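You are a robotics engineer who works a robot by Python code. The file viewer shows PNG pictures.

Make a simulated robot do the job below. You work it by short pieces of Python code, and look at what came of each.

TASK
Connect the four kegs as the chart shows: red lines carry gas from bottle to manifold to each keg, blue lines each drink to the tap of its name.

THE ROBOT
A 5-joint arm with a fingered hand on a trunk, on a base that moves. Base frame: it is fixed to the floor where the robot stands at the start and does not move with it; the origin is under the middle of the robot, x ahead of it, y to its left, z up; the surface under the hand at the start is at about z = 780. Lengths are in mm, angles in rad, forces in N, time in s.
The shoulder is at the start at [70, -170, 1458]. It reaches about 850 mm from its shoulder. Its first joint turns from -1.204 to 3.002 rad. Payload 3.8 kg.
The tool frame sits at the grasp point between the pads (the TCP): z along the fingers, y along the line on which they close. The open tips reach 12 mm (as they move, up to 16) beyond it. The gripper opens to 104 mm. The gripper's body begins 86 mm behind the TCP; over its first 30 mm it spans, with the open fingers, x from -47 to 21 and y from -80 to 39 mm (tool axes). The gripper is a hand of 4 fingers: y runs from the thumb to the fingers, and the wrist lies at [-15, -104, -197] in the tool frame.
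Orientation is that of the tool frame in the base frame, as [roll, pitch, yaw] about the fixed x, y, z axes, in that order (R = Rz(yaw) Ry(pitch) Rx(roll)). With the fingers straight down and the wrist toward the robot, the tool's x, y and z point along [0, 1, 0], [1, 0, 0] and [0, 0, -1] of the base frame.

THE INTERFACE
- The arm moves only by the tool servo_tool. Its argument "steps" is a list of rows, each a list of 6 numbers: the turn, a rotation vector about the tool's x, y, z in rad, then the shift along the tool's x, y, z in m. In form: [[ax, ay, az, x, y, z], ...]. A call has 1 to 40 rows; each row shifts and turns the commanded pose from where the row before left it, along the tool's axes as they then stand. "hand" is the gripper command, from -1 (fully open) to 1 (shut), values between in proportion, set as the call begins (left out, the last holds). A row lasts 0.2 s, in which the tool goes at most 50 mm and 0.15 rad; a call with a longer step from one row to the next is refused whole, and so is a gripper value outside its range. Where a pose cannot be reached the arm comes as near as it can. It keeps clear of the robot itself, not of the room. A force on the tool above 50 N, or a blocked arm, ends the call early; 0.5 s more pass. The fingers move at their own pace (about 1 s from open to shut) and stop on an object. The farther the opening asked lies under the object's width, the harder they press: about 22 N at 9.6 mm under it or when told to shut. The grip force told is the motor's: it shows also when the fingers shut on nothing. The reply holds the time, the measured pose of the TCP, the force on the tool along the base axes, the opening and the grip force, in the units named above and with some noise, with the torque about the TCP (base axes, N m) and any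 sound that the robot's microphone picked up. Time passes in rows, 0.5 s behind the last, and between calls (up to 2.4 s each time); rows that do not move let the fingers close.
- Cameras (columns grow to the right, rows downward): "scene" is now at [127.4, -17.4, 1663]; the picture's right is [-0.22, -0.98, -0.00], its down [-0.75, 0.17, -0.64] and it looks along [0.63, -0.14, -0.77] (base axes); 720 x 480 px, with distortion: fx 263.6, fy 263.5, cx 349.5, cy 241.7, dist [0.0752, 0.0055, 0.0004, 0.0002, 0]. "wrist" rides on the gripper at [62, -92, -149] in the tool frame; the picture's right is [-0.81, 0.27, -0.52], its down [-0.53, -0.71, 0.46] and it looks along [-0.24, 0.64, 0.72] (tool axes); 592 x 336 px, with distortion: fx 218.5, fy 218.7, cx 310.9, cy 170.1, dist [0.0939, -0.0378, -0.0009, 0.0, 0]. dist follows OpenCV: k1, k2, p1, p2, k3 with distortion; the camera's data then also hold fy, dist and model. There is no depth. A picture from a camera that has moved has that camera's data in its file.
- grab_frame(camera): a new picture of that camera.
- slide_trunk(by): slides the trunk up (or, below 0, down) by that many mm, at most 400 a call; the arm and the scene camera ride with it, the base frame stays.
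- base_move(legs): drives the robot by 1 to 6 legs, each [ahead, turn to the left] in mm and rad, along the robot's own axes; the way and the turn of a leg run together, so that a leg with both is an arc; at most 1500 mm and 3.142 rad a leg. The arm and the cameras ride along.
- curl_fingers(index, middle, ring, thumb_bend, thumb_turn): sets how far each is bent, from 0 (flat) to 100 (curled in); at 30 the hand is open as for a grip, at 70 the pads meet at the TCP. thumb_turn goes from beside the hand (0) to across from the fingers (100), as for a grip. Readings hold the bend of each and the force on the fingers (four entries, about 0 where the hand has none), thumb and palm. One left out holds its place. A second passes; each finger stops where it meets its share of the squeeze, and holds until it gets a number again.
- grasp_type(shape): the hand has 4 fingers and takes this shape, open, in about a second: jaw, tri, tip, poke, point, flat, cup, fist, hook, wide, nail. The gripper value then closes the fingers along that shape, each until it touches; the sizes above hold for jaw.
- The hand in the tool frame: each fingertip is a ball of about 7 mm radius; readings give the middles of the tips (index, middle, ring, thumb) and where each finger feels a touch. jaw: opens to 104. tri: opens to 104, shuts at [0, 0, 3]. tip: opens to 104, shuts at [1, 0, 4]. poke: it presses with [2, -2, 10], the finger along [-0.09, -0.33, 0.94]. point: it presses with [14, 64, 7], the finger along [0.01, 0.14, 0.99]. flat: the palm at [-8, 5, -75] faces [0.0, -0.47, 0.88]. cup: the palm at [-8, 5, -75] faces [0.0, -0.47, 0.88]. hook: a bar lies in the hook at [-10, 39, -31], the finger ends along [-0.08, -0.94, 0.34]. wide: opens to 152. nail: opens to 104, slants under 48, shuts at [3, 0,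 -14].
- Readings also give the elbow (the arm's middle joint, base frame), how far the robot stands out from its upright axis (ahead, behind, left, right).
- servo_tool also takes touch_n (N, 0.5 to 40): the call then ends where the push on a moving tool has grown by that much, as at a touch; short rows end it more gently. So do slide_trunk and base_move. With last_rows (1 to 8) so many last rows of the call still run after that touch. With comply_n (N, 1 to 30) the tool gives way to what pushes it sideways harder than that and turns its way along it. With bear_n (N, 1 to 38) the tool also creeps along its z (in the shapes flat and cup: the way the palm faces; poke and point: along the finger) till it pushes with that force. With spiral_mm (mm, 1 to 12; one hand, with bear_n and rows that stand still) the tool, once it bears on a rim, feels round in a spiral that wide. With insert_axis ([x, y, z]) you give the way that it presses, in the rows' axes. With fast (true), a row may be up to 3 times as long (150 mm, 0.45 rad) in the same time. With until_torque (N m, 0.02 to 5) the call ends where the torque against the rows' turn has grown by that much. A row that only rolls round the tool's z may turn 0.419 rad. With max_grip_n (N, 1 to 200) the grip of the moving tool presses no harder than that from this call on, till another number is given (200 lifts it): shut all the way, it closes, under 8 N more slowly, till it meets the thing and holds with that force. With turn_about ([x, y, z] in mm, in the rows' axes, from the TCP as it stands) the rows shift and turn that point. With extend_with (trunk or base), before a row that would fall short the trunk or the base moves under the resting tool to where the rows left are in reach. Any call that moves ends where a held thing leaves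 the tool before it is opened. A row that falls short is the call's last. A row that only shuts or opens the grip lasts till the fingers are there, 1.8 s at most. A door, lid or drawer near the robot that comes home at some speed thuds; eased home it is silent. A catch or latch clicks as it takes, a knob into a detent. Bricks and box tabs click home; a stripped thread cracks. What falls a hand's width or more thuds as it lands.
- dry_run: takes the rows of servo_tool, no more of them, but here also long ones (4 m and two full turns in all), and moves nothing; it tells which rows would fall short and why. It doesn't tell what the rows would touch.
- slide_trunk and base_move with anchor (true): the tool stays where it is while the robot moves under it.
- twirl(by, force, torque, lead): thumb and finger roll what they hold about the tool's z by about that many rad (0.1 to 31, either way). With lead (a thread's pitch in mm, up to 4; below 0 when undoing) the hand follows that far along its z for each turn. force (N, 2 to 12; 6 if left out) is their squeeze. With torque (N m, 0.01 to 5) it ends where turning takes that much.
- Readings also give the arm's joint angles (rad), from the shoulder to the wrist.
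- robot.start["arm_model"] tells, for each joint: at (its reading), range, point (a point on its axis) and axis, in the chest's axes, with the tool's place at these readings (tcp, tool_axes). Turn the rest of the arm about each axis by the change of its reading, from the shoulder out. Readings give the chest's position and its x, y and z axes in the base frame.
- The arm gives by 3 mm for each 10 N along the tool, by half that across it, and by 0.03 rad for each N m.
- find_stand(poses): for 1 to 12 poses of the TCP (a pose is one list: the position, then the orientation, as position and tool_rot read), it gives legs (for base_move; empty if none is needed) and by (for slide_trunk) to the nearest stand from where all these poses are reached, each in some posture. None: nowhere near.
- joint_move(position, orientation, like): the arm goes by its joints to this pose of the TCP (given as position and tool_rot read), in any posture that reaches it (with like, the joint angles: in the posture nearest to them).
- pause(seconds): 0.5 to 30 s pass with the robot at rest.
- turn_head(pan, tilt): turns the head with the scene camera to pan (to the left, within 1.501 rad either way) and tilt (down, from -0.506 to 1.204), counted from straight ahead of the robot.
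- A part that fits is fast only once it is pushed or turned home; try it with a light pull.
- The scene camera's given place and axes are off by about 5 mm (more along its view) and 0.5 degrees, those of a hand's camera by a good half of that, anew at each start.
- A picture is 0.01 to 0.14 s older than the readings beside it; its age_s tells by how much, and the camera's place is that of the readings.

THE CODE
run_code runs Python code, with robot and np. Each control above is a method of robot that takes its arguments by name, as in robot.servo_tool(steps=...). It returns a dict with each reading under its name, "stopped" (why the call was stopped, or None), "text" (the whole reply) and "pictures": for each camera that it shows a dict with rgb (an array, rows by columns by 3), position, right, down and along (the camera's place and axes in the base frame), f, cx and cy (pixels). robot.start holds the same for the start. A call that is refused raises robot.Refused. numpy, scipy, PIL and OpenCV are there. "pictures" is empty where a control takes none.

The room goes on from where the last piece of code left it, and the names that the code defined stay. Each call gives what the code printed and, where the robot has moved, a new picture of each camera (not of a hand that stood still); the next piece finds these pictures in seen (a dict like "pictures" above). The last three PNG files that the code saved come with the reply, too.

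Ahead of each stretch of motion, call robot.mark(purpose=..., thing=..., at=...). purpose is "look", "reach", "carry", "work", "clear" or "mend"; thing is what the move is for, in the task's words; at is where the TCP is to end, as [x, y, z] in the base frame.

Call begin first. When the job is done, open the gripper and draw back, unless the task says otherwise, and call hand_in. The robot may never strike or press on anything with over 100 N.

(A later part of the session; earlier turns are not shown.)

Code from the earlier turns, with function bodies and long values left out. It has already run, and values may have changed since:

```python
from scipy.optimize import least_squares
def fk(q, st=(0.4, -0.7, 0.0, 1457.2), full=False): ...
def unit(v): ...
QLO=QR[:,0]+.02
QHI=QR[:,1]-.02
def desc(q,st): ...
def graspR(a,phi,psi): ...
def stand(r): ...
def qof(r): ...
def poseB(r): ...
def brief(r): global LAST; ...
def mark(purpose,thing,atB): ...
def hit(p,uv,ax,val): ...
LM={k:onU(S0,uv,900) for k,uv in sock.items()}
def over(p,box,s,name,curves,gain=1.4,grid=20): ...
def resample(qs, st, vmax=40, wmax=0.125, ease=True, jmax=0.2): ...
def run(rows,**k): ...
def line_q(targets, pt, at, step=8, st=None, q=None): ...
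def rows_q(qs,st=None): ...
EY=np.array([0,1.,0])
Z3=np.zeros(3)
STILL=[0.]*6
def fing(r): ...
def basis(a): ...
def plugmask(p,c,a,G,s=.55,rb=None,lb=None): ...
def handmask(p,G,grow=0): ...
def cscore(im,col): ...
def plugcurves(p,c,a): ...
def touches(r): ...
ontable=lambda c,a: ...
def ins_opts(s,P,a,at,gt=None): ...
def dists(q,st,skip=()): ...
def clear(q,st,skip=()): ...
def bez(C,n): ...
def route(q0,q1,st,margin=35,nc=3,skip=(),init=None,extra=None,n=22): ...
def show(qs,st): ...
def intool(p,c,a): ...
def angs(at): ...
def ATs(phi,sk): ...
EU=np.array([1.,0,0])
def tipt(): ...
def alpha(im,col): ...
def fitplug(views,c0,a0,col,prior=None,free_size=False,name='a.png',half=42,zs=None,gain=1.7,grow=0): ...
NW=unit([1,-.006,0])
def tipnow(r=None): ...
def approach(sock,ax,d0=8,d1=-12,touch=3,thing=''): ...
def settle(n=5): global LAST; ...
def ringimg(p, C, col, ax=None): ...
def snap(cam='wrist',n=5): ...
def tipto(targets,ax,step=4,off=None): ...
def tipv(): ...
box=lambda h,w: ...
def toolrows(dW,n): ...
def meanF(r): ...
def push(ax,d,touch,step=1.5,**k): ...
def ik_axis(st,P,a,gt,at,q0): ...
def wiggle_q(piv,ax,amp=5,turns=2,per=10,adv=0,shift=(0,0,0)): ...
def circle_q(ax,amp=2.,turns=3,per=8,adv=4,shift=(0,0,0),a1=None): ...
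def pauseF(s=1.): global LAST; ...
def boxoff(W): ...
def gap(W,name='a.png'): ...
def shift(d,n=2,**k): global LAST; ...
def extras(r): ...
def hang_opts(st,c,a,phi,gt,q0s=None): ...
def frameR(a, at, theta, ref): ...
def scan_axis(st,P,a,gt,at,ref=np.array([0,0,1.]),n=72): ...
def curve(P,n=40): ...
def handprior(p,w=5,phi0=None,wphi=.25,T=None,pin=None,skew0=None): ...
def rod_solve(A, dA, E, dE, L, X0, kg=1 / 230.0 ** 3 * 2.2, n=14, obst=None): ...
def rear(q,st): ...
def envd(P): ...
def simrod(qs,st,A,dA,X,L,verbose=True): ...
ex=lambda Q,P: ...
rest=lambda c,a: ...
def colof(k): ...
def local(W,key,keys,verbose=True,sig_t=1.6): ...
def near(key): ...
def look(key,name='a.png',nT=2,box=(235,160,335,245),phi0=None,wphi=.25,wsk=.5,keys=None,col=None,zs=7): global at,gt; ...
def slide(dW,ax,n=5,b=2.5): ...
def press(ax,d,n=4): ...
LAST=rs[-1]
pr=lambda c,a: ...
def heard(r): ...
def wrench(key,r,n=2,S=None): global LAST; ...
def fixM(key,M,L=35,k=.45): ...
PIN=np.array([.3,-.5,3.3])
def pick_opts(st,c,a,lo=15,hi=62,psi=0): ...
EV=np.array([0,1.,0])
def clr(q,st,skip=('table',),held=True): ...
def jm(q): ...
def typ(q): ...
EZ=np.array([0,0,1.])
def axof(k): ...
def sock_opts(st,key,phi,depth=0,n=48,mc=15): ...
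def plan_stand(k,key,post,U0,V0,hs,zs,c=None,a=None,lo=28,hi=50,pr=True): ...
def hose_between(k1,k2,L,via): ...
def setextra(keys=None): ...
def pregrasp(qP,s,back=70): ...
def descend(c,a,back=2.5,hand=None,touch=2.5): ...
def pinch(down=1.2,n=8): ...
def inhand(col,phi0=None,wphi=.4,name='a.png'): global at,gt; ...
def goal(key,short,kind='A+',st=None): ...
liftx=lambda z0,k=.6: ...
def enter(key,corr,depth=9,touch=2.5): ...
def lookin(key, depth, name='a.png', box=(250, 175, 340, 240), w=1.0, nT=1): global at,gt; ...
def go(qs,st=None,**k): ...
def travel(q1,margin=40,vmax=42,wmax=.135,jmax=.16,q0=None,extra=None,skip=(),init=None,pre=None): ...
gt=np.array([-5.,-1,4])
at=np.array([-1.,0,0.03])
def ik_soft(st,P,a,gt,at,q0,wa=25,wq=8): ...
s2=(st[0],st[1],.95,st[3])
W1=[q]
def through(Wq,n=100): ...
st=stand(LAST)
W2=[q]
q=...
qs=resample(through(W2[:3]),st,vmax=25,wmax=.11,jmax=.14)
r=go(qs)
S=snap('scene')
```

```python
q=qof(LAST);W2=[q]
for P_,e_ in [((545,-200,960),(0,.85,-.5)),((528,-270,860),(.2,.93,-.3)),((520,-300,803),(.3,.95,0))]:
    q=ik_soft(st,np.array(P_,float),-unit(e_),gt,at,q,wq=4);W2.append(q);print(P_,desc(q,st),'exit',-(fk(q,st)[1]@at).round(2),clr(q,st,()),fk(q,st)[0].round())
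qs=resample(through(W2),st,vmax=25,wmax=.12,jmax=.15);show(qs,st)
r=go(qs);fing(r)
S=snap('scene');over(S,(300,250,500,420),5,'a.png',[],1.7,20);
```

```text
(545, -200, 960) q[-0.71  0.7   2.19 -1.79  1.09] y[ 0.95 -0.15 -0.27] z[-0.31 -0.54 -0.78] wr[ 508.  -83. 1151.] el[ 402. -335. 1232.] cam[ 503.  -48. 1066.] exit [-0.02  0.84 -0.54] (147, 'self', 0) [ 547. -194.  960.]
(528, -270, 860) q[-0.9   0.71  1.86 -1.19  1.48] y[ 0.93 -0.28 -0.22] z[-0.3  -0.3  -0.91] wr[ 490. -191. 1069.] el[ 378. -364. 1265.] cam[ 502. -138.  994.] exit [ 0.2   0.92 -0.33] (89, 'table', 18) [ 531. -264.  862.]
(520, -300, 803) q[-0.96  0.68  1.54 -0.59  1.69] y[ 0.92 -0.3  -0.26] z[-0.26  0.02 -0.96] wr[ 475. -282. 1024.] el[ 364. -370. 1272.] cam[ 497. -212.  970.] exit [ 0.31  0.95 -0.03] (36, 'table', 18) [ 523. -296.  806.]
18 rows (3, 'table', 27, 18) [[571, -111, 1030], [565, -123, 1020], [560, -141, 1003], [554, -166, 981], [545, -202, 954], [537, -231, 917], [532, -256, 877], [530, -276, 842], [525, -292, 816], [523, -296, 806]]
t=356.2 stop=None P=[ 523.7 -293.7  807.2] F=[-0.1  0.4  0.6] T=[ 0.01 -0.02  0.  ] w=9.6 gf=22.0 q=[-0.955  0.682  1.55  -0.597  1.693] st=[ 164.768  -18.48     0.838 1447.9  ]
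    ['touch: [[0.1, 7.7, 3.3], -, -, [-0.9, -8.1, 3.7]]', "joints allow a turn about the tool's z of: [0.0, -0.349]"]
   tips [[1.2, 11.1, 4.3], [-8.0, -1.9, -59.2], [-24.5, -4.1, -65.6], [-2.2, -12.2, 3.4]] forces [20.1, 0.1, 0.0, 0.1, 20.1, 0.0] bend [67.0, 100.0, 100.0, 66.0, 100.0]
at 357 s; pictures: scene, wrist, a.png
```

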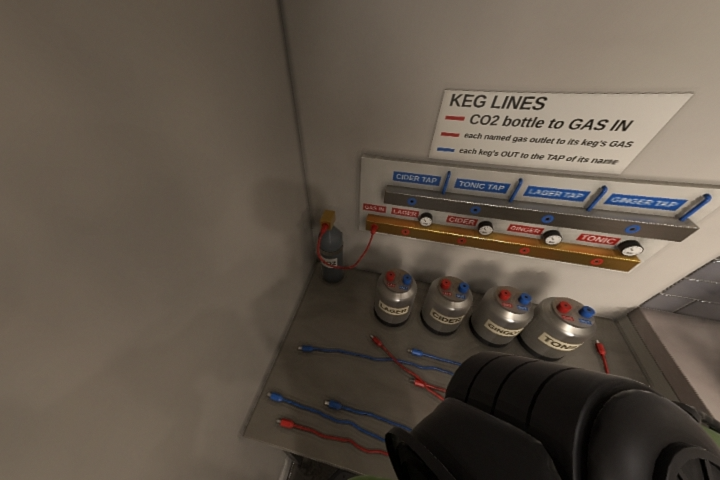

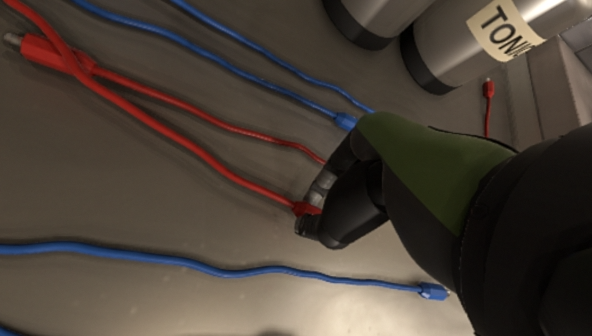

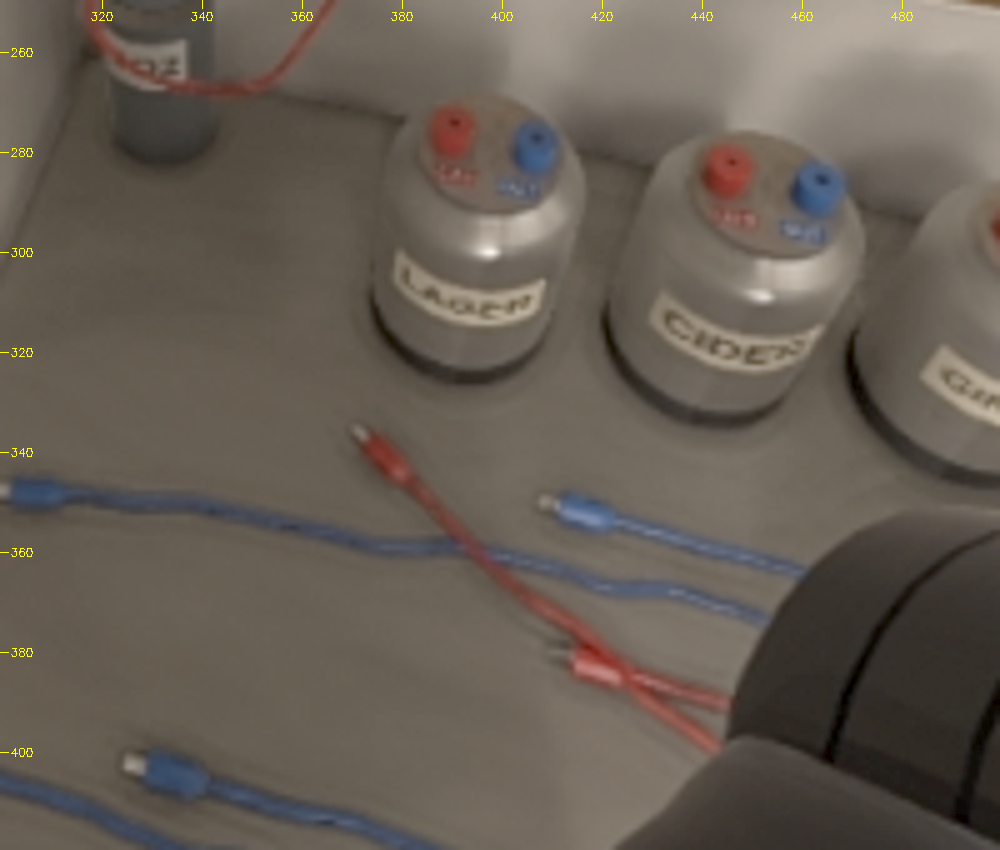

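```python
cT,aT_=fitplug([S],hit(S,(377,341.5),2,788),(.57,.82,0),'r',ontable,half=40,grow=-3);print(cT,aT_)
for yaw in (0,10,20,30,38):
    a_=np.array([np.sin(np.radians(yaw)),np.cos(np.radians(yaw)),0]);o=[]
    for z in (1300,1400,1448):
        for h in np.arange(0,1.5,.05):
            s=(st[0],st[1],h,z)
            for ph,q in pick_opts(s,cT,a_,18,52):
                if clear(q,s,('table',))[0]>5 and jm(q)>.03: o.append((z,round(h,2),round(ph)))
    print(yaw,[(a,float(b),c) for a,b,c in o])
```

```text
[680.418  33.257 788.001] [ 0.571  0.821 -0.   ]
0 [(1300, 0.2, 19), (1300, 0.25, 18), (1300, 0.85, 32), (1300, 0.9, 19), (1400, 0.7, 19), (1400, 0.75, 20), (1400, 0.8, 22), (1400, 0.85, 28), (1448, 0.6, 18), (1448, 0.65, 19), (1448, 0.7, 20), (1448, 0.75, 22), (1448, 0.8, 24), (1448, 0.85, 28), (1448, 0.9, 37)]
10 [(1300, 0.2, 27), (1300, 0.25, 27), (1300, 0.3, 27), (1300, 0.35, 27), (1300, 0.4, 26), (1300, 0.45, 26), (1300, 0.5, 26), (1300, 0.55, 27), (1300, 0.6, 28), (1300, 0.65, 29), (1400, 0.15, 26), (1400, 0.2, 26), (1400, 0.25, 26), (1400, 0.3, 26), (1400, 0.35, 26), (1400, 0.4, 27), (1400, 0.45, 28), (1400, 0.5, 28), (1400, 0.55, 30), (1400, 0.6, 32), (1400, 0.65, 35), (1400, 0.7, 42), (1448, 0.0, 25), (1448, 0.05, 25), (1448, 0.1, 25), (1448, 0.15, 25), (1448, 0.2, 25), (1448, 0.25, 26), (1448, 0.3, 26), (1448, 0.35, 26), (1448, 0.4, 27), (1448, 0.45, 28), (1448, 0.5, 29), (1448, 0.55, 30), (1448, 0.6, 32), (1448, 0.65, 35), (1448, 0.7, 40), (1448, 0.75, 49)]
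20 [(1300, 0.25, 38), (1300, 0.3, 38), (1300, 0.35, 40), (1300, 0.4, 41), (1300, 0.45, 44), (1300, 0.5, 49), (1400, 0.15, 35), (1400, 0.2, 36), (1400, 0.25, 37), (1400, 0.3, 38), (1400, 0.35, 40), (1400, 0.4, 42), (1400, 0.45, 45), (1400, 0.5, 49), (1448, 0.1, 34), (1448, 0.15, 35), (1448, 0.2, 36), (1448, 0.25, 37), (1448, 0.3, 38), (1448, 0.35, 40), (1448, 0.4, 42), (1448, 0.45, 44), (1448, 0.5, 49)]
30 [(1400, 0.15, 48), (1448, 0.0, 44), (1448, 0.05, 45), (1448, 0.1, 47), (1448, 0.15, 49)]
38 [(1300, 1.35, 18), (1300, 1.4, 19)]
at 357 s; pictures: a.png
```

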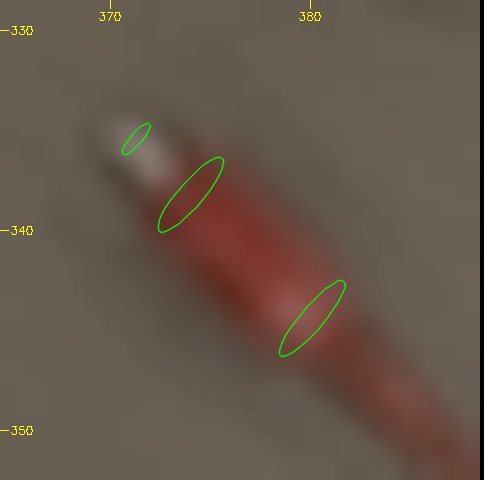

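```python
q=qof(LAST);W2=[q]
for P_,e_ in [((560,-310,860),(.2,.95,-.2)),((620,-335,865),(0,.97,-.2)),((655,-345,840),(-.05,.98,-.1))]:
    q=ik_soft(st,np.array(P_,float),-unit(e_),gt,at,q,wq=4);W2.append(q);print(P_,desc(q,st),'exit',-(fk(q,st)[1]@at).round(2),clr(q,st,()),fk(q,st)[0].round())
qs=resample(through(W2),st,vmax=22,wmax=.12,jmax=.15);show(qs,st)
r=go(qs);fing(r)
S=snap('scene');cT,aT_=fitplug([S],cT,(.3,.95,0),'r',ontable,half=50,grow=-3,name='b.png');print(cT,aT_);over(S,(300,250,500,420),5,'a.png',[],1.7,20);
```

```text
(560, -310, 860) q[-1.05  0.88  1.75 -0.84  1.73] y[ 0.95 -0.24 -0.19] z[-0.23 -0.18 -0.96] wr[ 507. -259. 1074.] el[ 416. -383. 1314.] cam[ 522. -197. 1008.] exit [ 0.2   0.96 -0.2 ] (93, 'table', 18) [ 563. -305.  862.]
(620, -335, 865) q[-1.05  0.99  1.6  -0.63  1.64] y[ 0.98 -0.04 -0.17] z[-0.18 -0.24 -0.96] wr[ 554. -293. 1078.] el[ 452. -378. 1330.] cam[ 558. -230. 1011.] exit [ 0.01  0.98 -0.21] (88, 'kegG', 17) [ 622. -329.  867.]
(655, -345, 840) q[-0.91  0.93  1.34 -0.35  1.53] y[ 0.99  0.03 -0.13] z[-0.13 -0.15 -0.98] wr[ 579. -328. 1053.] el[ 443. -368. 1300.] cam[ 582. -259.  993.] exit [-0.04  0.99 -0.11] (55, 'kegG', 19) [ 656. -339.  843.]
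10 rows (3, 'table', 27, 0) [[523, -294, 807], [536, -299, 838], [568, -305, 864], [610, -319, 869], [643, -341, 859], [656, -339, 843]]
t=359.1 stop=None P=[ 657.1 -339.5  842. ] F=[ 0.3 -0.6 -0.3] T=[-0.01 -0.01 -0.04] w=9.4 gf=22.7 q=[-0.911  0.925  1.339 -0.34   1.525] st=[ 164.595  -18.703    0.838 1447.9  ]
    ['touch: [[1.4, 7.5, 3.3], -, -, [-0.1, -8.1, 3.0]]', "joints allow a turn about the tool's z of: [0.175, 0.0]"]
   tips [[1.2, 11.1, 4.3], [-8.0, -1.9, -59.2], [-24.5, -4.1, -65.6], [-0.5, -13.1, 2.8]] forces [20.0, 0.0, 0.0, 0.0, 20.0, 0.0] bend [67.0, 100.0, 100.0, 66.0, 100.0]
[668.846  19.349 788.   ] [ 0.148  0.989 -0.   ]
at 359 s; pictures: scene, wrist, b.png, a.png
```

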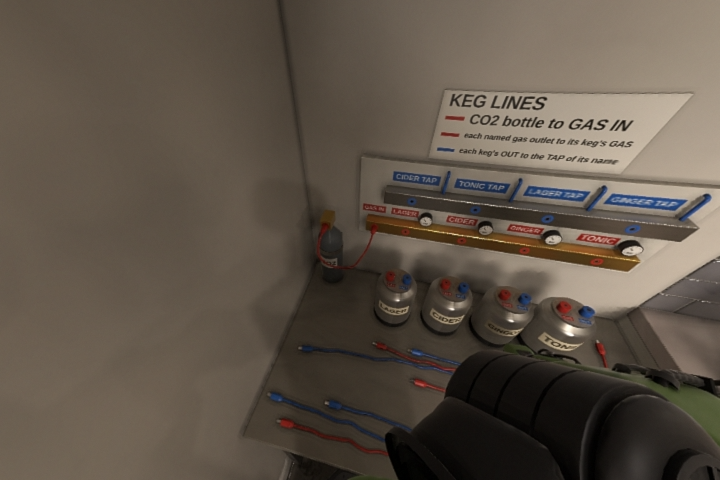

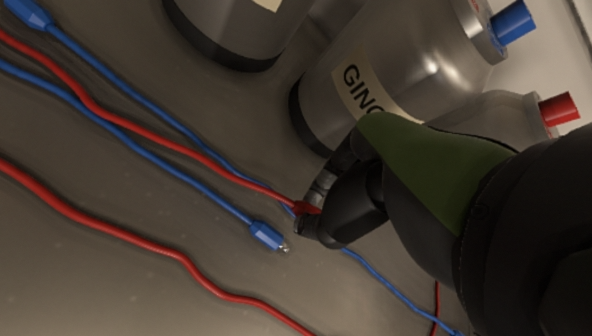

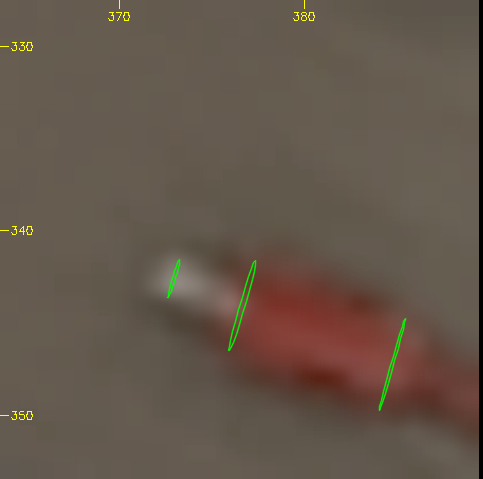

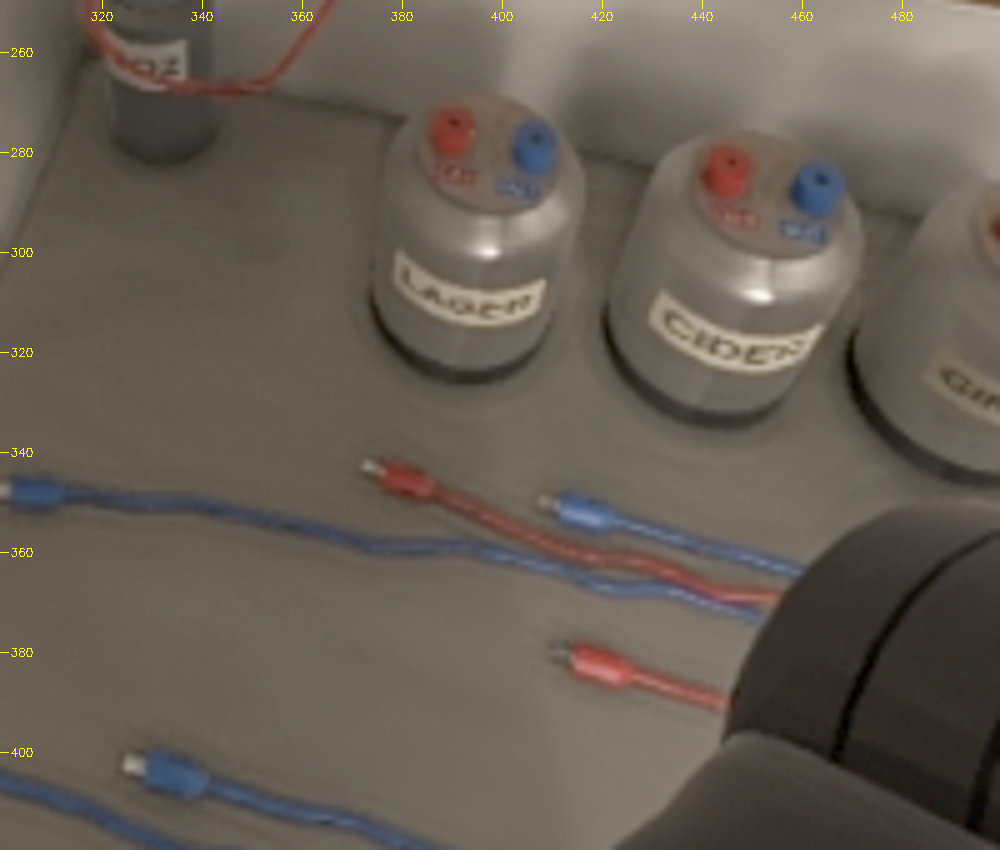

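```python
q=ik_soft(st,np.array([655,-350,806.]),-unit((-.03,1,-.05)),gt,at,qof(LAST),wq=4)
r=go(resample(through([qof(LAST),q]),st,vmax=15,wmax=.1));r=robot.servo_tool(steps=[STILL]*2,hand=.3);brief(r)
S=snap('scene');cT,aT_=fitplug([S],cT,aT_,'r',ontable,half=50,grow=-3,name=None);print(cT,aT_)
def plan_side(c,a,key,U0,V0,hs,zs,lo=26,hi=48,z2s=None):
    for z in zs:
        for h in hs:
            s=(U0,V0,h,z)
            for ph,q in pick_opts(s,c,a,lo,hi):
                c1=clear(q,s,('table',))
                if jm(q)<.03 or c1[0]<8: continue
                print(np.round(s,2),round(ph),q.round(2),c1[:2])
                for z2 in (z2s or [z]):
                  s2=(U0,V0,h,z2)
                  for q2 in sock_opts(s2,key,ph,mc=5):
                    if q2[4]<0: print('      ',z2,q2.round(2),round(jm(q2),2),clr(q2,s2),'y',fk(q2,s2)[1][:,1].round(2))
plan_side(cT,aT_,'gL',st[0],st[1],(.6,.68,.74,.78),(1448,),z2s=(1330,1390,1448))
```

```text
t=360.2 stop=None P=[ 655.9 -345.4  809.5] F=[-0.1 -0.2 -0.1] T=[-0.03 -0.01  0.01] w=9.4 gf=21.8 q=[-0.773  0.81   1.129 -0.178  1.417] st=[ 164.78   -18.579    0.838 1447.9  ]
    ['touch: [[1.3, 7.8, 3.7], -, -, [0.7, -8.1, 3.0]]', "joints allow a turn about the tool's z of: [0.524, 0.0]"]
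t=361.9 stop=None P=[ 656.1 -345.6  809.8] F=[-0.1 -0.5  0.2] T=[-0.03 -0.    0.03] w=36.6 gf=0.2 q=[-0.773  0.812  1.131 -0.18   1.417] st=[ 164.78   -18.579    0.838 1447.9  ]
    ['mean force: [-0.04, 0.19, -0.12]', "joints allow a turn about the tool's z of: [0.524, 0.0]"]
[667.444  20.363 788.   ] [ 0.109  0.994 -0.   ]
[ 164.83  -18.17    0.6  1448.  ] 26 [-0.15  0.22  1.21 -0.26  1.03] (32, 'kegL')
       1330 [-0.91  2.37  1.54  0.2  -1.33] 0.18 (9, 'tapbar', 23) y [-0.   -0.43 -0.9 ]
[ 164.83  -18.17    0.68 1448.  ] 30 [-0.2   0.27  1.23 -0.25  1.13] (36, 'kegL')
       1330 [-0.81  2.1   1.61  0.12 -1.42] 0.32 (18, 'gasbar', 18) y [-0.   -0.27 -0.96]
       1390 [-1.01  2.27  1.56  0.02 -1.35] 0.12 (18, 'gasbar', 18) y [-0.   -0.46 -0.89]
[ 164.83  -18.17    0.74 1448.  ] 35 [-0.24  0.32  1.15 -0.04  1.31] (35, 'kegL')
       1330 [-0.67  1.81  1.66  0.05 -1.5 ] 0.46 (21, 'gasbar', 18) y [-0.   -0.07 -1.  ]
       1390 [-0.95  2.09  1.64 -0.1  -1.37] 0.19 (21, 'gasbar', 18) y [-0.   -0.37 -0.93]
[ 164.83  -18.17    0.78 1448.  ] 42 [-0.26  0.34  1.09  0.08  1.4 ] (37, 'kegL')
       1390 [-0.9   1.97  1.71 -0.25 -1.36] 0.23 (24, 'gasbar', 18) y [-0.   -0.3  -0.95]
at 362 s; pictures: scene, wrist
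```

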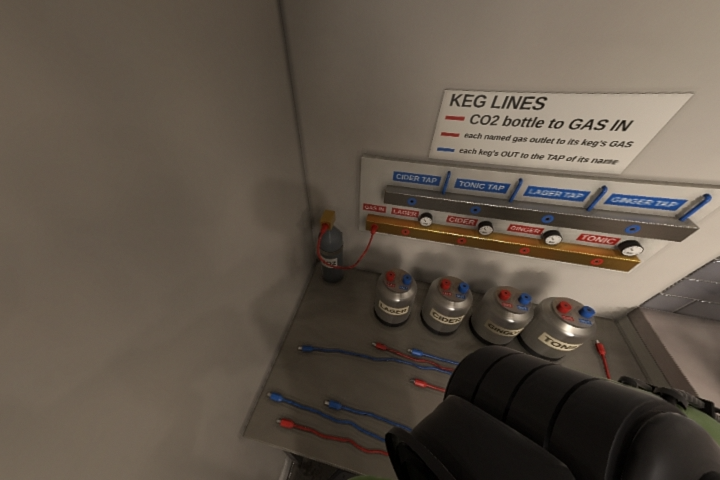

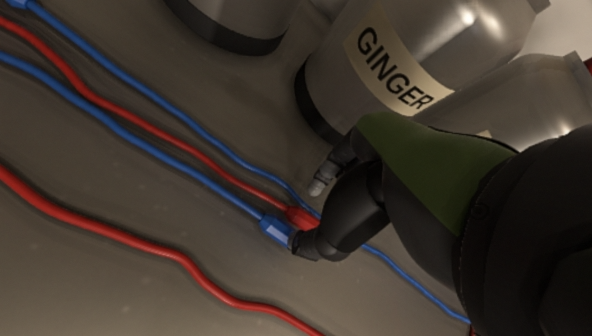

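```python
st=stand(LAST)
plan_side(cT,aT_,'gL',st[0],st[1],(.70,.72,.74),(1340,))
def approach(c,a,sP,lo=24,hi=50,back=55,first=None,margin=40,hand=None,thing='',purpose='reach',sel=None,dry=False):
    # arm to the pre-grasp posture of stand sP, then base turn and trunk
    st=stand(LAST);o=pick_opts(sP,c,a,lo,hi);ph,qP=min(o,key=sel or (lambda o:abs(o[0]-36)))
    p,R=fk(qP,sP);d=unit(-R[:,2]*1.0+R[:,1]*-.25+EZ*.2);qpre,e=ik_axis(sP,p+R@PIN+d*back,R[:,1],PIN,EY,qP)
    print('phi',round(ph),qP.round(2),'pre',qpre.round(2),round(e,1),fk(qpre,st)[0].round(),clear(qpre,st),clear(qpre,(st[0],st[1],sP[2],st[3])))
    qs=travel(qpre,margin=margin,pre=first)
    if dry: return qs
    mark(purpose,thing,fk(qpre,sP)[0]);go(qs,**({} if hand is None else dict(hand=hand)))
    if sP[3]>st[3]+8: brief(robot.slide_trunk(by=sP[3]-stand(LAST)[3]))
    if abs(sP[2]-st[2])>.012: brief(robot.base_move(legs=[[0,sP[2]-stand(LAST)[2]]]))
    if sP[3]<st[3]-8: brief(robot.slide_trunk(by=sP[3]-stand(LAST)[3]))
sP=(st[0],st[1],.73,1340.)
P,R=poseB(LAST);up=np.array([qof(LAST),ik_soft(st,P+EZ*25,R@EU,Z3,EU,qof(LAST)),ik_soft(st,P+EZ*60+EV*15,R@EU,Z3,EU,qof(LAST))])
qs=approach(cT,aT_,sP,first=up,dry=True)
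```

```text
[ 164.78  -18.58    0.7  1340.  ] 28 [-0.37  0.41  1.75 -0.61  1.3 ] (35, 'kegL')
       1340 [-0.82  2.06  1.58  0.15 -1.46] 0.31 (13, 'tapbar', 23) y [-0.   -0.28 -0.96]
[ 164.78  -18.58    0.72 1340.  ] 31 [-0.41  0.45  1.73 -0.51  1.39] (36, 'kegL')
       1340 [-0.78  1.97  1.62  0.1  -1.47] 0.36 (18, 'gasbar', 18) y [-0.   -0.21 -0.98]
phi 34 [-0.43  0.46  1.71 -0.45  1.43] pre [-0.51  0.58  1.99 -0.81  1.46] 2.9 [651.  45. 946.] (58, 'kegL', 19) (57, 'kegL', 18)
13 rows [[658, -345, 809], [658, -268, 865], [658, -106, 885], [651, 35, 940]] [(5, 'table'), (57, 'kegG'), (57, 'kegC'), (54, 'kegL')] 51
at 362 s; pictures: none, as the robot has not moved
```

```python
plan_side(cT,aT_,'gL',st[0],st[1],(.70,.72,.74),(1380,))
sP=(st[0],st[1],.72,1380.)
approach(cT,aT_,sP,first=up,thing='red line for the LAGER gas')
W=snap();cP,aP=fitplug([W],cT,aT_,'r',ontable,half=36,grow=-3);print(cP,aP,fitplug.cost,[(round(p),q.round(2)) for p,q in pick_opts(stand(LAST),cP,aP,15,55)])
```

```text
[ 164.78  -18.58    0.7  1380.  ] 30 [-0.34  0.37  1.55 -0.39  1.3 ] (34, 'kegL')
       1380 [-0.96  2.18  1.58  0.03 -1.38] 0.18 (18, 'gasbar', 18) y [-0.   -0.41 -0.91]
[ 164.78  -18.58    0.72 1380.  ] 33 [-0.36  0.38  1.55 -0.38  1.33] (36, 'kegL')
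       1380 [-0.93  2.12  1.62 -0.03 -1.39] 0.2 (19, 'gasbar', 18) y [-0.   -0.37 -0.93]
[ 164.78  -18.58    0.74 1380.  ] 37 [-0.38  0.41  1.52 -0.28  1.41] (37, 'kegL')
       1380 [-0.91  2.06  1.67 -0.14 -1.36] 0.22 (22, 'gasbar', 18) y [-0.   -0.33 -0.94]
phi 33 [-0.36  0.39  1.53 -0.33  1.35] pre [-0.5   0.52  1.77 -0.45  1.49] 4.2 [651.  49. 905.] (53, 'kegL', 19) (51, 'kegL', 18)
13 rows [[658, -345, 809], [657, -268, 862], [656, -107, 868], [652, 38, 902]] [(5, 'table'), (57, 'kegG'), (57, 'kegC'), (51, 'kegL')] 53
t=365.6 stop=None P=[649.7  47.8 905.7] F=[-1.3 -1.1  0.3] T=[-0.04 -0.02  0.01] w=36.6 gf=0.1 q=[-0.51   0.529  1.77  -0.449  1.501] st=[ 164.668  -18.492    0.838 1447.9  ]
    ["joints allow a turn about the tool's z of: [0.175, -0.175]"]
t=366.7 stop=None P=[655.4 -10.9 906.4] F=[ 0.5 -0.5  0.3] T=[-0.01 -0.01  0.  ] w=36.6 gf=0.1 q=[-0.508  0.529  1.768 -0.449  1.501] st=[ 164.033  -17.464    0.717 1448.3  ]
t=368.1 stop=None P=[656.2  -9.1 837.7] F=[-0.2 -0.1  0.3] T=[-0.02 -0.01 -0.02] w=36.6 gf=0.1 q=[-0.508  0.529  1.77  -0.45   1.501] st=[ 163.292  -18.769    0.718 1380.4  ]
[667.294  20.392 788.025] [ 0.087  0.996 -0.001] 4.135356589565585 [(28, array([-0.34,  0.38,  1.57, -0.44,  1.27]))]
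at 368 s; pictures: scene, wrist, a.png
```

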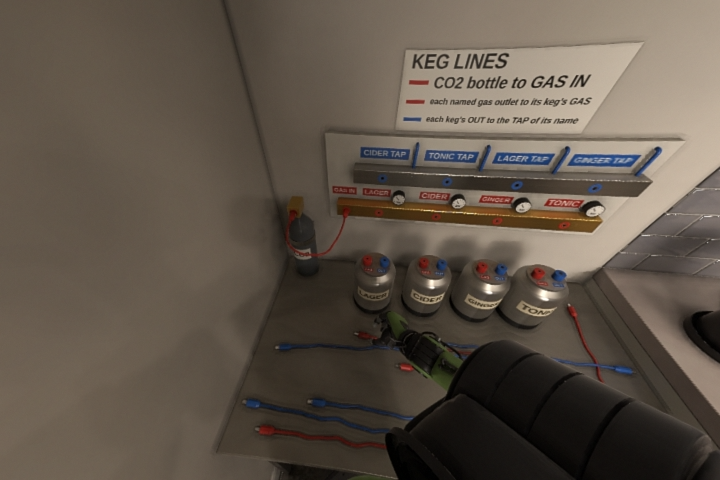

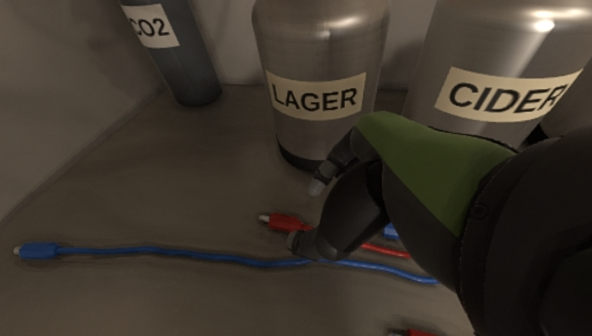

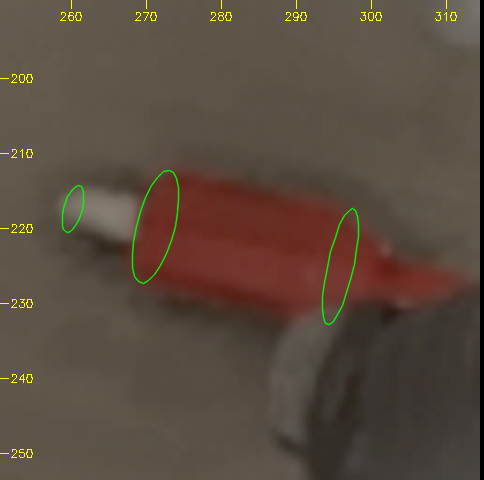

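```python
def ik_pick(st,g,a,phi,q0,wphi=22):
    def f(q):
        p,R=fk(q,st);t=R.T@a;return np.r_[p+R@PIN-g,300*R[2,1],150*t[1],wphi*(np.arctan2(t[2],t[0])-np.radians(phi))]
    return least_squares(f,np.clip(q0,QLO+.01,QHI-.01),bounds=(QLO,QHI)).x
def descend(c,a,phi,back=3,side=0,touch=2.5,wphi=22):
    st=stand(LAST);g=c-a*back+graspR(a,30,0)[:,1]*side;g[2]=788
    pm,Rm=poseB(LAST);pf,Rf=fk(qof(LAST),st);off=(pf+Rf@PIN)-(pm+Rm@PIN)
    qg=ik_pick(st,g+off,a,phi,qof(LAST),wphi);Rg=fk(qg,st)[1];print('   grasp',qg.round(2),angs(Rg.T@a),Rg[:,1].round(3),clr(qg,st))
    q0=qof(LAST);p0=pf+Rf@PIN;mid=g+off+EZ*12;Wq=[q0]
    for P_,f in ((mid+(p0-mid)*.35*[.6,.6,1],.7),(mid,1)):
        Wq.append(ik_pick(st,P_,a,phi,q0+(qg-q0)*f,wphi))
    r=run(rows_q(resample(through(Wq),st,vmax=16,wmax=.08)))
    pm,Rm=poseB(LAST);pf,Rf=fk(qof(LAST),st);off=(pf+Rf@PIN)-(pm+Rm@PIN);z0=(pm+Rm@PIN)[2];qs=[qof(LAST)]
    for z in np.arange(z0-2.5,782,-2.5): qs.append(ik_pick(st,np.r_[g[:2],z]+off,a,phi,qs[-1],wphi))
    r=run(rows_q(qs),touch_n=touch);P,R=poseB(LAST)
    print('   pinch point',(P+R@PIN).round(1),angs(R.T@a),'y',R[:,1].round(3));fing(r);return r
r=descend(cP,aP,36)
W=snap();c,a=fitplug([W],cP,aP,'r',ontable,half=36,grow=-3,name='b.png');gt,at=intool(W,c,a);print(gt,angs(at),'offset',(gt[2]-3.3)*at[0]-(gt[0]-.3)*at[2])
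r=robot.servo_tool(steps=[STILL]*8,hand=1.0);brief(r);fing(r);inhand('r',np.degrees(np.arctan2(at[2],at[0])))
```

```text
grasp [-0.36  0.39  1.59 -0.47  1.27] phi 30.0 skew -0.4 [ 0.996 -0.094  0.002] (39, 'kegL', 18)
t=369.6 stop=None P=[664.6  15.8 802.2] F=[ 1.  -0.6 -0.4] T=[0.01 0.01 0.  ] w=36.6 gf=0.1 q=[-0.372  0.401  1.637 -0.501  1.286] st=[ 163.379  -18.657    0.718 1380.4  ]
    ["joints allow a turn about the tool's z of: [0.0, 0.0]"]
t=371.2 stop=stopped in row 6: the force on the tool changed by as much as was asked; the commanded pose now lies on the row's line, as far along as the tool got P=[668.1  15.2 793. ] F=[-0.4  0.2 -0.6] T=[ 0.05 -0.01 -0.01] w=37.0 gf=0.1 q=[-0.353  0.389  1.593 -0.48   1.267] st=[ 163.379  -18.657    0.718 1380.3  ]
    ['touch: [-, -, -, [-5.6, -28.5, 11.9]]', "joints allow a turn about the tool's z of: [0.0, 0.0]", "stopped in row 6: the force on the tool changed by as much as was asked; the commanded pose now lies on the row's line, as far along as the tool got"]
   pinch point [667.7  17.2 790.3] phi 29.5 skew -0.3 y [ 0.996 -0.092  0.003]
   tips [[1.0, 26.0, 4.8], [-9.0, -3.8, -47.4], [-25.7, -6.9, -54.9], [0.7, -26.9, 3.1]] forces [0.1, 0.0, 0.0, 0.0, 0.6, 0.1] bend [55.0, 93.0, 95.0, 56.0, 100.0]
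[ 3.179 -2.715  7.44 ] phi 29.8 skew 1.5 offset 2.164059447155487
t=374.9 stop=None P=[669.3  15.1 793. ] F=[-0.8  0.1  0.4] T=[-0.03 -0.01  0.  ] w=10.4 gf=9.9 q=[-0.351  0.389  1.593 -0.482  1.267] st=[ 163.392  -18.756    0.718 1380.4  ]
    ['mean force: [-0.02, 0.01, 0.21]', 'touch: [[1.7, 7.3, 4.2], -, -, [-0.1, -9.2, 2.5]]', "joints allow a turn about the tool's z of: [0.0, 0.0]"]
   tips [[0.5, 11.1, 4.1], [-8.5, -3.2, -59.1], [-24.6, -4.7, -64.4], [0.3, -14.0, 2.8]] forces [9.9, 0.0, 0.0, 0.0, 9.8, 0.0] bend [66.0, 100.0, 100.0, 65.0, 100.0]
   in hand [ 3.3 -1.4  7.5] phi 29.0 skew -2.1 offset 2.2 T [1.2  7.25 3.85] [-0.3  -9.2   3.05] world [668.6  21.8 788.7] [0.05 1.   0.01] [9.8, 0.0, 0.0, 0.0, 9.8, 0.1]
at 376 s; pictures: scene, wrist, b.png, a.png
```

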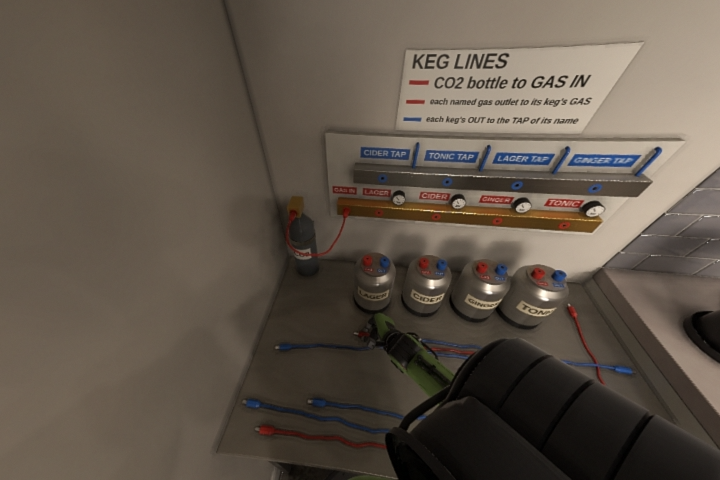

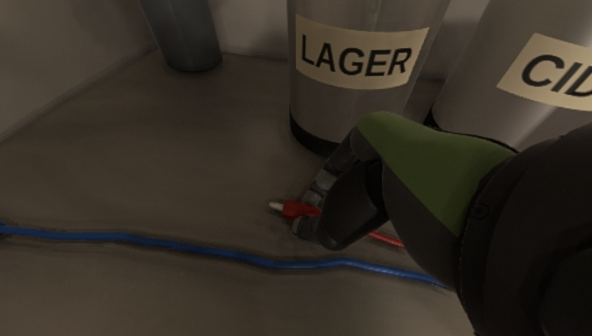

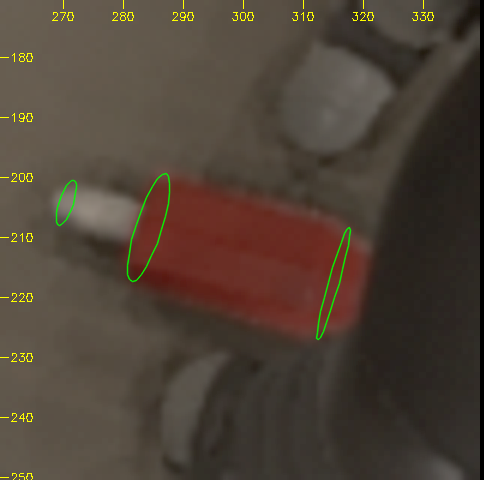

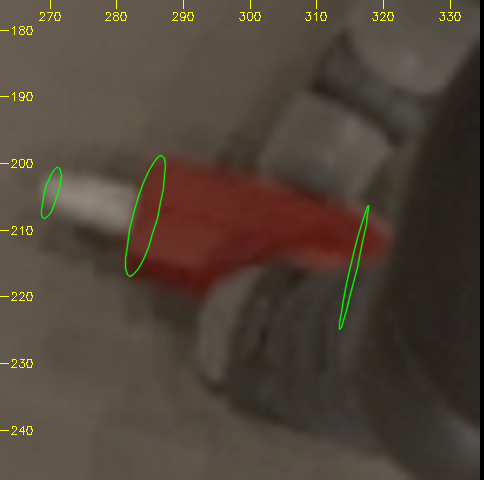

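```python
def mclose(q,st,Lh=342):
    p,R=fk(q,st);a=R@at;h=np.clip(p[2]-788,0,1e3);m=np.cross(a,EZ);n=np.linalg.norm(m)
    el=np.arcsin(np.clip(a[2],-1,1));Wt=np.sqrt(min(h*1.15+40*min(h/30,1),Lh+40)/382)
    return 40*np.sin((np.pi/2-el)/2)*Wt*(R[:,1]@m)/max(n,.15)
def carry_extra(st,z0,lim=11,Lh=342,kz=.5):
    def e(Q,P):
        return np.r_[np.maximum(0,np.minimum(z0,P[0,2]+np.linalg.norm(P[:,:2]-P[0,:2],axis=1)*2.0)-P[:,2])*kz,[max(0,abs(mclose(q,st,Lh))-lim)*6 for q in Q]]
    return e
st=stand(LAST)
o=[q for q in scan_axis(st,LM['gL']-NW*20,NW,tipt(),at) if q[4]<0];[print(desc(q,st),clr(q,st)) for q in o]
qB=max(o,key=lambda q:q[1])
qs=travel(qB,vmax=30,wmax=.12,jmax=.14,extra=carry_extra(st,1050),skip=('table',))
print([round(mclose(q,st)) for q in qs[::2]]);print([(fk(q,st)[1]@at).round(1).tolist() for q in qs[::4]]);print([clr(q,st,())[:2] for q in qs[:8]])
print(line_q([(LM['gL']+NW*6,NW)],tipt(),at,10,q=qB)[-1])
```

```text
q[-0.85  1.97  1.69  0.03 -1.5 ] y[-0.04 -0.26 -0.96] z[ 0.49  0.84 -0.25] wr[ 761. -132. 1231.] el[ 622. -259. 1445.] cam[ 851. -132. 1215.] (48, 'tapbar', 23)
40 rows [[668, 14, 793], [666, 30, 821], [666, 13, 866], [676, -22, 915], [701, -55, 964], [736, -70, 1011], [773, -64, 1048], [804, -42, 1068], [827, -21, 1069], [846, -10, 1065], [867, -2, 1083]] [(36, 'kegL'), (41, 'kegL'), (42, 'kegL'), (44, 'kegL'), (49, 'kegL'), (47, 'kegL'), (37, 'kegL'), (45, 'kegL'), (50, 'kegL'), (40, 'kegL'), (19, 'gasbar')] 35
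[5, 8, 12, 12, 13, 13, 13, 12, 11, 10, 7, 4, -6, -8, -4, -2, 1, 3, 5, 6, 7]
[[0.1, 1.0, 0.0], [-0.2, 1.0, 0.1], [-0.5, 0.9, -0.0], [-0.6, 0.7, -0.3], [-0.5, 0.5, -0.7], [-0.3, 0.3, -0.9], [0.0, 0.0, -1.0], [0.4, -0.2, -0.9], [0.7, -0.2, -0.7], [0.9, -0.1, -0.3], [1.0, -0.0, 0.0]]
[(11, 'table'), (13, 'table'), (20, 'table'), (29, 'table'), (40, 'table'), (42, 'kegL'), (42, 'kegL'), (42, 'kegL')]
[-0.907  2.073  1.596  0.084 -1.433]
at 376 s; pictures: none, as the robot has not moved
```

```python
res=[]
for U0 in (60,165):
  for V0 in (-18,-150,-300):
    for z in (1200,1290,1380,1470):
        for h in np.arange(-.3,1.7,.15):
            s=(U0,V0,h,z)
            for q in sock_opts(s,'gL',30,n=36,mc=12):
                if q[4]>0: res.append((abs(fk(q,s)[1][2,1]),s,q))
for U0 in (60,165):
  for V0 in (-18,-150,-300):
    v=sorted([r for r in res if r[1][0]==U0 and r[1][1]==V0],key=lambda r:-r[0])
    for yz,s,q in v[:3]: print(round(yz,2),np.round(s,2),q.round(2),fk(q,s)[1][:,1].round(2),clr(q,s)[:2])
```

```text
1.0 [  60.    -18.      1.65 1290.  ] [ 2.53  1.96  0.59 -1.65  1.53] [-0.   -0.08 -1.  ] (18, 'gasbar')
0.99 [  60.    -18.      1.65 1200.  ] [ 2.4   1.86  0.72 -1.8   1.65] [-0.   -0.14 -0.99] (18, 'gasbar')
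0.68 [  60.    -18.      0.45 1200.  ] [ 1.38  0.28  0.67 -1.65  2.1 ] [-0.   -0.74 -0.68] (18, 'gasbar')
0.74 [  60.  -150.     0.6 1200. ] [ 1.43  0.27  0.56 -1.57  2.28] [-0.   -0.68 -0.74] (18, 'gasbar')
0.71 [  60.  -150.     0.6 1290. ] [ 1.27  0.26  0.59 -1.45  2.29] [-0.   -0.7  -0.71] (18, 'gasbar')
0.68 [  60.   -150.      0.75 1200.  ] [ 1.33  0.45  0.77 -1.71  2.26] [-0.   -0.73 -0.68] (18, 'gasbar')
0.69 [  60.   -300.      1.05 1290.  ] [ 1.28  0.58  0.48 -1.42  2.44] [-0.   -0.72 -0.69] (18, 'gasbar')
0.68 [  60.  -300.     1.2 1200. ] [ 1.35  0.78  0.62 -1.65  2.38] [-0.   -0.73 -0.68] (18, 'gasbar')
0.61 [  60.  -300.     1.2 1290. ] [ 1.2   0.76  0.56 -1.52  2.42] [-0.   -0.79 -0.61] (18, 'gasbar')
0.81 [ 165.  -18.    0. 1380.] [ 0.92 -0.23  0.97 -1.45  2.11] [-0.   -0.59 -0.81] (18, 'gasbar')
0.8 [ 165.  -18.    0. 1290.] [ 1.03 -0.24  1.06 -1.66  2.14] [-0.   -0.59 -0.8 ] (18, 'gasbar')
0.8 [ 165.  -18.    0. 1470.] [ 0.88 -0.21  0.72 -1.18  2.09] [-0.  -0.6 -0.8] (18, 'gasbar')
0.86 [ 165.   -150.      0.15 1380.  ] [ 0.93 -0.26  0.9  -1.35  2.3 ] [-0.   -0.5  -0.86] (18, 'gasbar')
0.86 [ 165.   -150.      0.15 1290.  ] [ 1.04 -0.27  1.   -1.56  2.33] [-0.   -0.51 -0.86] (18, 'gasbar')
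0.86 [ 165.   -150.      0.15 1470.  ] [ 0.93 -0.24  0.59 -1.05  2.28] [-0.   -0.52 -0.86] (18, 'gasbar')
0.91 [ 165.  -300.     0.3 1290. ] [ 1.21 -0.3   0.61 -1.27  2.55] [-0.   -0.42 -0.91] (18, 'gasbar')
0.89 [ 165.   -300.      0.45 1380.  ] [ 1.01 -0.14  0.76 -1.22  2.54] [-0.   -0.46 -0.89] (18, 'gasbar')
0.89 [ 165.   -300.      0.45 1290.  ] [ 1.1  -0.15  0.89 -1.44  2.56] [-0.   -0.46 -0.89] (18, 'gasbar')
at 376 s; pictures: none, as the robot has not moved
```

```python
for h in (-.1,0,.1,.2,.3):
    s=(st[0],st[1],h,st[3])
    for q in scan_axis(s,LM['gL']+NW*3,NW,tipt(),at):
        if q[4]>0: print(h,desc(q,s),round(mclose(q,s)),clr(q,s),round(dists(q,s)['self'].min()))
    for q in sock_opts(s,'kLg',30,mc=5): print('    post',desc(q,s))
    for q in hang_opts(s,(690,5,807),(-.3,0,-.95),25,PIN): print('    hang',desc(q,s),clear(q,s))
```

```text
-0.1 q[ 0.96 -0.32  0.86 -1.43  2.11] y[-0.04 -0.56 -0.83] z[ 0.49  0.71 -0.5 ] wr[ 784.  -77. 1267.] el[ 506. -115. 1219.] cam[ 875.  -82. 1251.] 16 (31, 'gasbar', 18) 46
0 q[ 0.9  -0.23  1.01 -1.52  2.12] y[-0.04 -0.59 -0.81] z[ 0.49  0.69 -0.53] wr[ 784.  -70. 1269.] el[ 511. -110. 1199.] cam[ 875.  -76. 1254.] 17 (31, 'gasbar', 18) 52
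0.1 q[ 0.86 -0.13  1.14 -1.6   2.15] y[-0.04 -0.63 -0.78] z[ 0.49  0.67 -0.56] wr[ 784.  -62. 1273.] el[ 518. -108. 1183.] cam[ 875.  -68. 1257.] 18 (31, 'gasbar', 18) 60
    hang q[-0.02 -0.31  1.34 -0.42 -1.58] y[ 0.38  0.92 -0.12] z[ 0.66 -0.36 -0.65] wr[527. -20. 962.] el[ 264.  -75. 1057.] cam[514. -13. 871.] (-31, 'self', 3)
0.2 q[ 0.82 -0.03  1.24 -1.67  2.17] y[-0.04 -0.67 -0.74] z[ 0.49  0.63 -0.6 ] wr[ 784.  -51. 1276.] el[ 526. -107. 1170.] cam[ 875.  -58. 1261.] 19 (31, 'gasbar', 18) 69
    post q[ 0.21 -0.24  1.66 -0.73 -1.5 ] y[0.35 0.94 0.  ] z[ 0.81 -0.3  -0.5 ] wr[ 620.  -14. 1120.] el[ 346.  -71. 1065.] cam[ 628.   -3. 1029.]
    hang q[-0.05 -0.22  1.41 -0.44 -1.46] y[ 0.36  0.92 -0.11] z[ 0.67 -0.34 -0.66] wr[527. -24. 962.] el[ 265.  -95. 1048.] cam[515. -17. 871.] (-12, 'self', 4)
0.3 q[ 0.78  0.07  1.33 -1.73  2.2 ] y[-0.04 -0.72 -0.7 ] z[ 0.49  0.59 -0.64] wr[ 784.  -38. 1279.] el[ 535. -107. 1160.] cam[ 875.  -46. 1265.] 20 (31, 'gasbar', 18) 80
    post q[ 0.18 -0.11  1.73 -0.75 -1.36] y[0.34 0.94 0.  ] z[ 0.81 -0.29 -0.5 ] wr[ 621.  -16. 1120.] el[ 355.  -96. 1054.] cam[ 628.   -5. 1029.]
    hang q[-0.08 -0.13  1.47 -0.45 -1.34] y[ 0.34  0.93 -0.11] z[ 0.68 -0.32 -0.66] wr[528. -29. 962.] el[ 269. -117. 1042.] cam[515. -22. 871.] (-5, 'table', 27)
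at 376 s; pictures: none, as the robot has not moved
```

```python
sI=(st[0],st[1],-.05,st[3])
qI=[q for q in scan_axis(sI,LM['gL']-NW*20,NW,tipt(),at) if q[4]>0][0];print(desc(qI,sI))
q=qof(LAST);Wq=[q]
for P_,a_ in [((667,35,825),(.05,1,.1)),((660,90,900),(.15,.9,.4)),((655,150,975),(.35,.75,.55))]:
    q=ik_soft(st,np.array(P_,float),unit(a_),gt,at,q,wa=60,wq=10);Wq.append(q);print(desc(q,st),(fk(q,st)[1]@at).round(2),round(mclose(q,st)),clear(q,st))
print('after turn',fk(q,sI)[0].round(),(fk(q,sI)[1]@at).round(2),clear(q,sI),min(clear(q,(st[0],st[1],h,st[3])) for h in np.linspace(.72,-.05,10)))
qd=route(q,qI,sI,margin=40,extra=lambda Q,P:[max(0,abs(mclose(x,sI))-16)*6 for x in Q]);qq=resample(qd,sI,vmax=30,wmax=.11,jmax=.13)
for x in qq[::3]: print(fk(x,sI)[0].round(),(fk(x,sI)[1]@at).round(1),round(mclose(x,sI)),clear(x,sI))
```

```text
q[ 0.83 -0.29  1.12 -1.56  2.11] y[-0.04 -0.55 -0.83] z[ 0.49  0.72 -0.5 ] wr[ 761.  -79. 1266.] el[ 490. -108. 1183.] cam[ 852.  -84. 1250.]
q[-0.39  0.42  1.7  -0.46  1.34] y[ 1.   -0.09  0.03] z[ 0.07  0.57 -0.82] wr[548. -87. 980.] el[ 350. -264. 1082.] cam[568.   3. 984.] [0.05 0.99 0.1 ] 13 (35, 'table', 26)
q[-0.41  0.39  1.87 -0.44  1.6 ] y[ 0.98 -0.18 -0.05] z[ 0.11  0.79 -0.61] wr[ 534.  -64. 1015.] el[ 339. -261. 1080.] cam[ 562.   18. 1046.] [0.14 0.91 0.4 ] 15 (57, 'kegL', 19)
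q[-0.33  0.25  2.06 -0.67  1.78] y[ 0.93 -0.29 -0.24] z[ 0.16  0.89 -0.43] wr[ 520.   -9. 1071.] el[ 324. -216. 1060.] cam[ 566.   57. 1115.] [0.34 0.75 0.56] 15 (93, 'self', 0)
after turn [ 628. -244.  975.] [0.77 0.3  0.56] (93, 'self', 0) (52, 'kegL', 25)
[ 628. -244.  975.] [0.8 0.3 0.6] 15 (93, 'self', 0)
[ 692. -219.  997.] [0.8 0.2 0.6] 14 (68, 'kegC', 27)
[ 761. -182. 1034.] [0.8 0.1 0.5] 15 (45, 'kegC', 25)
[ 816. -122. 1056.] [0.9 0.  0.3] 16 (40, 'kegC', 19)
[ 843.  -49. 1065.] [1.  0.  0.1] 16 (40, 'self', 0)
[ 867.   -1. 1084.] [ 1. -0. -0.] 16 (19, 'gasbar', 27)
at 376 s; pictures: none, as the robot has not moved
```

```python
mark('carry','red line to the LAGER gas outlet',fk(qI,sI)[0])
qs=resample(through(Wq),st,vmax=28,wmax=.11,jmax=.13);r=go(qs,max_grip_n=10);fing(r)
r=robot.base_move(legs=[[0,sI[2]-stand(LAST)[2]]]);brief(r);fing(r)
inhand('r',None)
```

```text
t=378.4 stop=None P=[655.2 141.3 976.8] F=[ 0.4 -0.   0.5] T=[-0.03 -0.03 -0.01] w=10.1 gf=4.6 q=[-0.333  0.257  2.063 -0.672  1.782] st=[ 163.366  -18.558    0.718 1380.4  ]
    ['touch: [[1.0, 7.0, 3.8], -, -, [0.2, -9.5, 3.7]]', "joints allow a turn about the tool's z of: [0.0, 0.0]"]
   tips [[1.9, 12.0, 3.2], [-9.3, -3.2, -55.8], [-25.0, -4.6, -63.5], [1.2, -14.5, 2.9]] forces [4.3, 0.1, 0.1, 0.1, 4.1, 0.0] bend [65.0, 99.0, 100.0, 65.0, 100.0]
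t=380.9 stop=None P=[ 630.3 -239.6  975.4] F=[ 0.2 -0.3 -0.5] T=[-0.03 -0.01 -0.04] w=10.0 gf=4.4 q=[-0.335  0.257  2.061 -0.668  1.782] st=[ 163.453  -18.446   -0.042 1380.4  ]
    ['touch: [[0.7, 7.5, 3.9], -, -, [-0.8, -9.0, 3.3]]']
   tips [[1.9, 12.0, 3.2], [-9.3, -3.2, -55.8], [-25.0, -4.6, -63.5], [0.3, -15.4, 2.0]] forces [4.5, 0.0, 0.0, 0.0, 4.5, 0.0] bend [65.0, 99.0, 100.0, 65.0, 100.0]
   in hand [ 4.5 -1.2  7.2] phi 15.7 skew -2.1 offset 2.6 T [1.   7.55 4.55] [-0.35 -8.9   3.4 ] world [ 637.2 -235.4  977.9] [0.65 0.2  0.73] [4.6, 0.0, 0.0, 0.0, 4.6, 0.0]
at 382 s; pictures: scene, wrist, a.png
```

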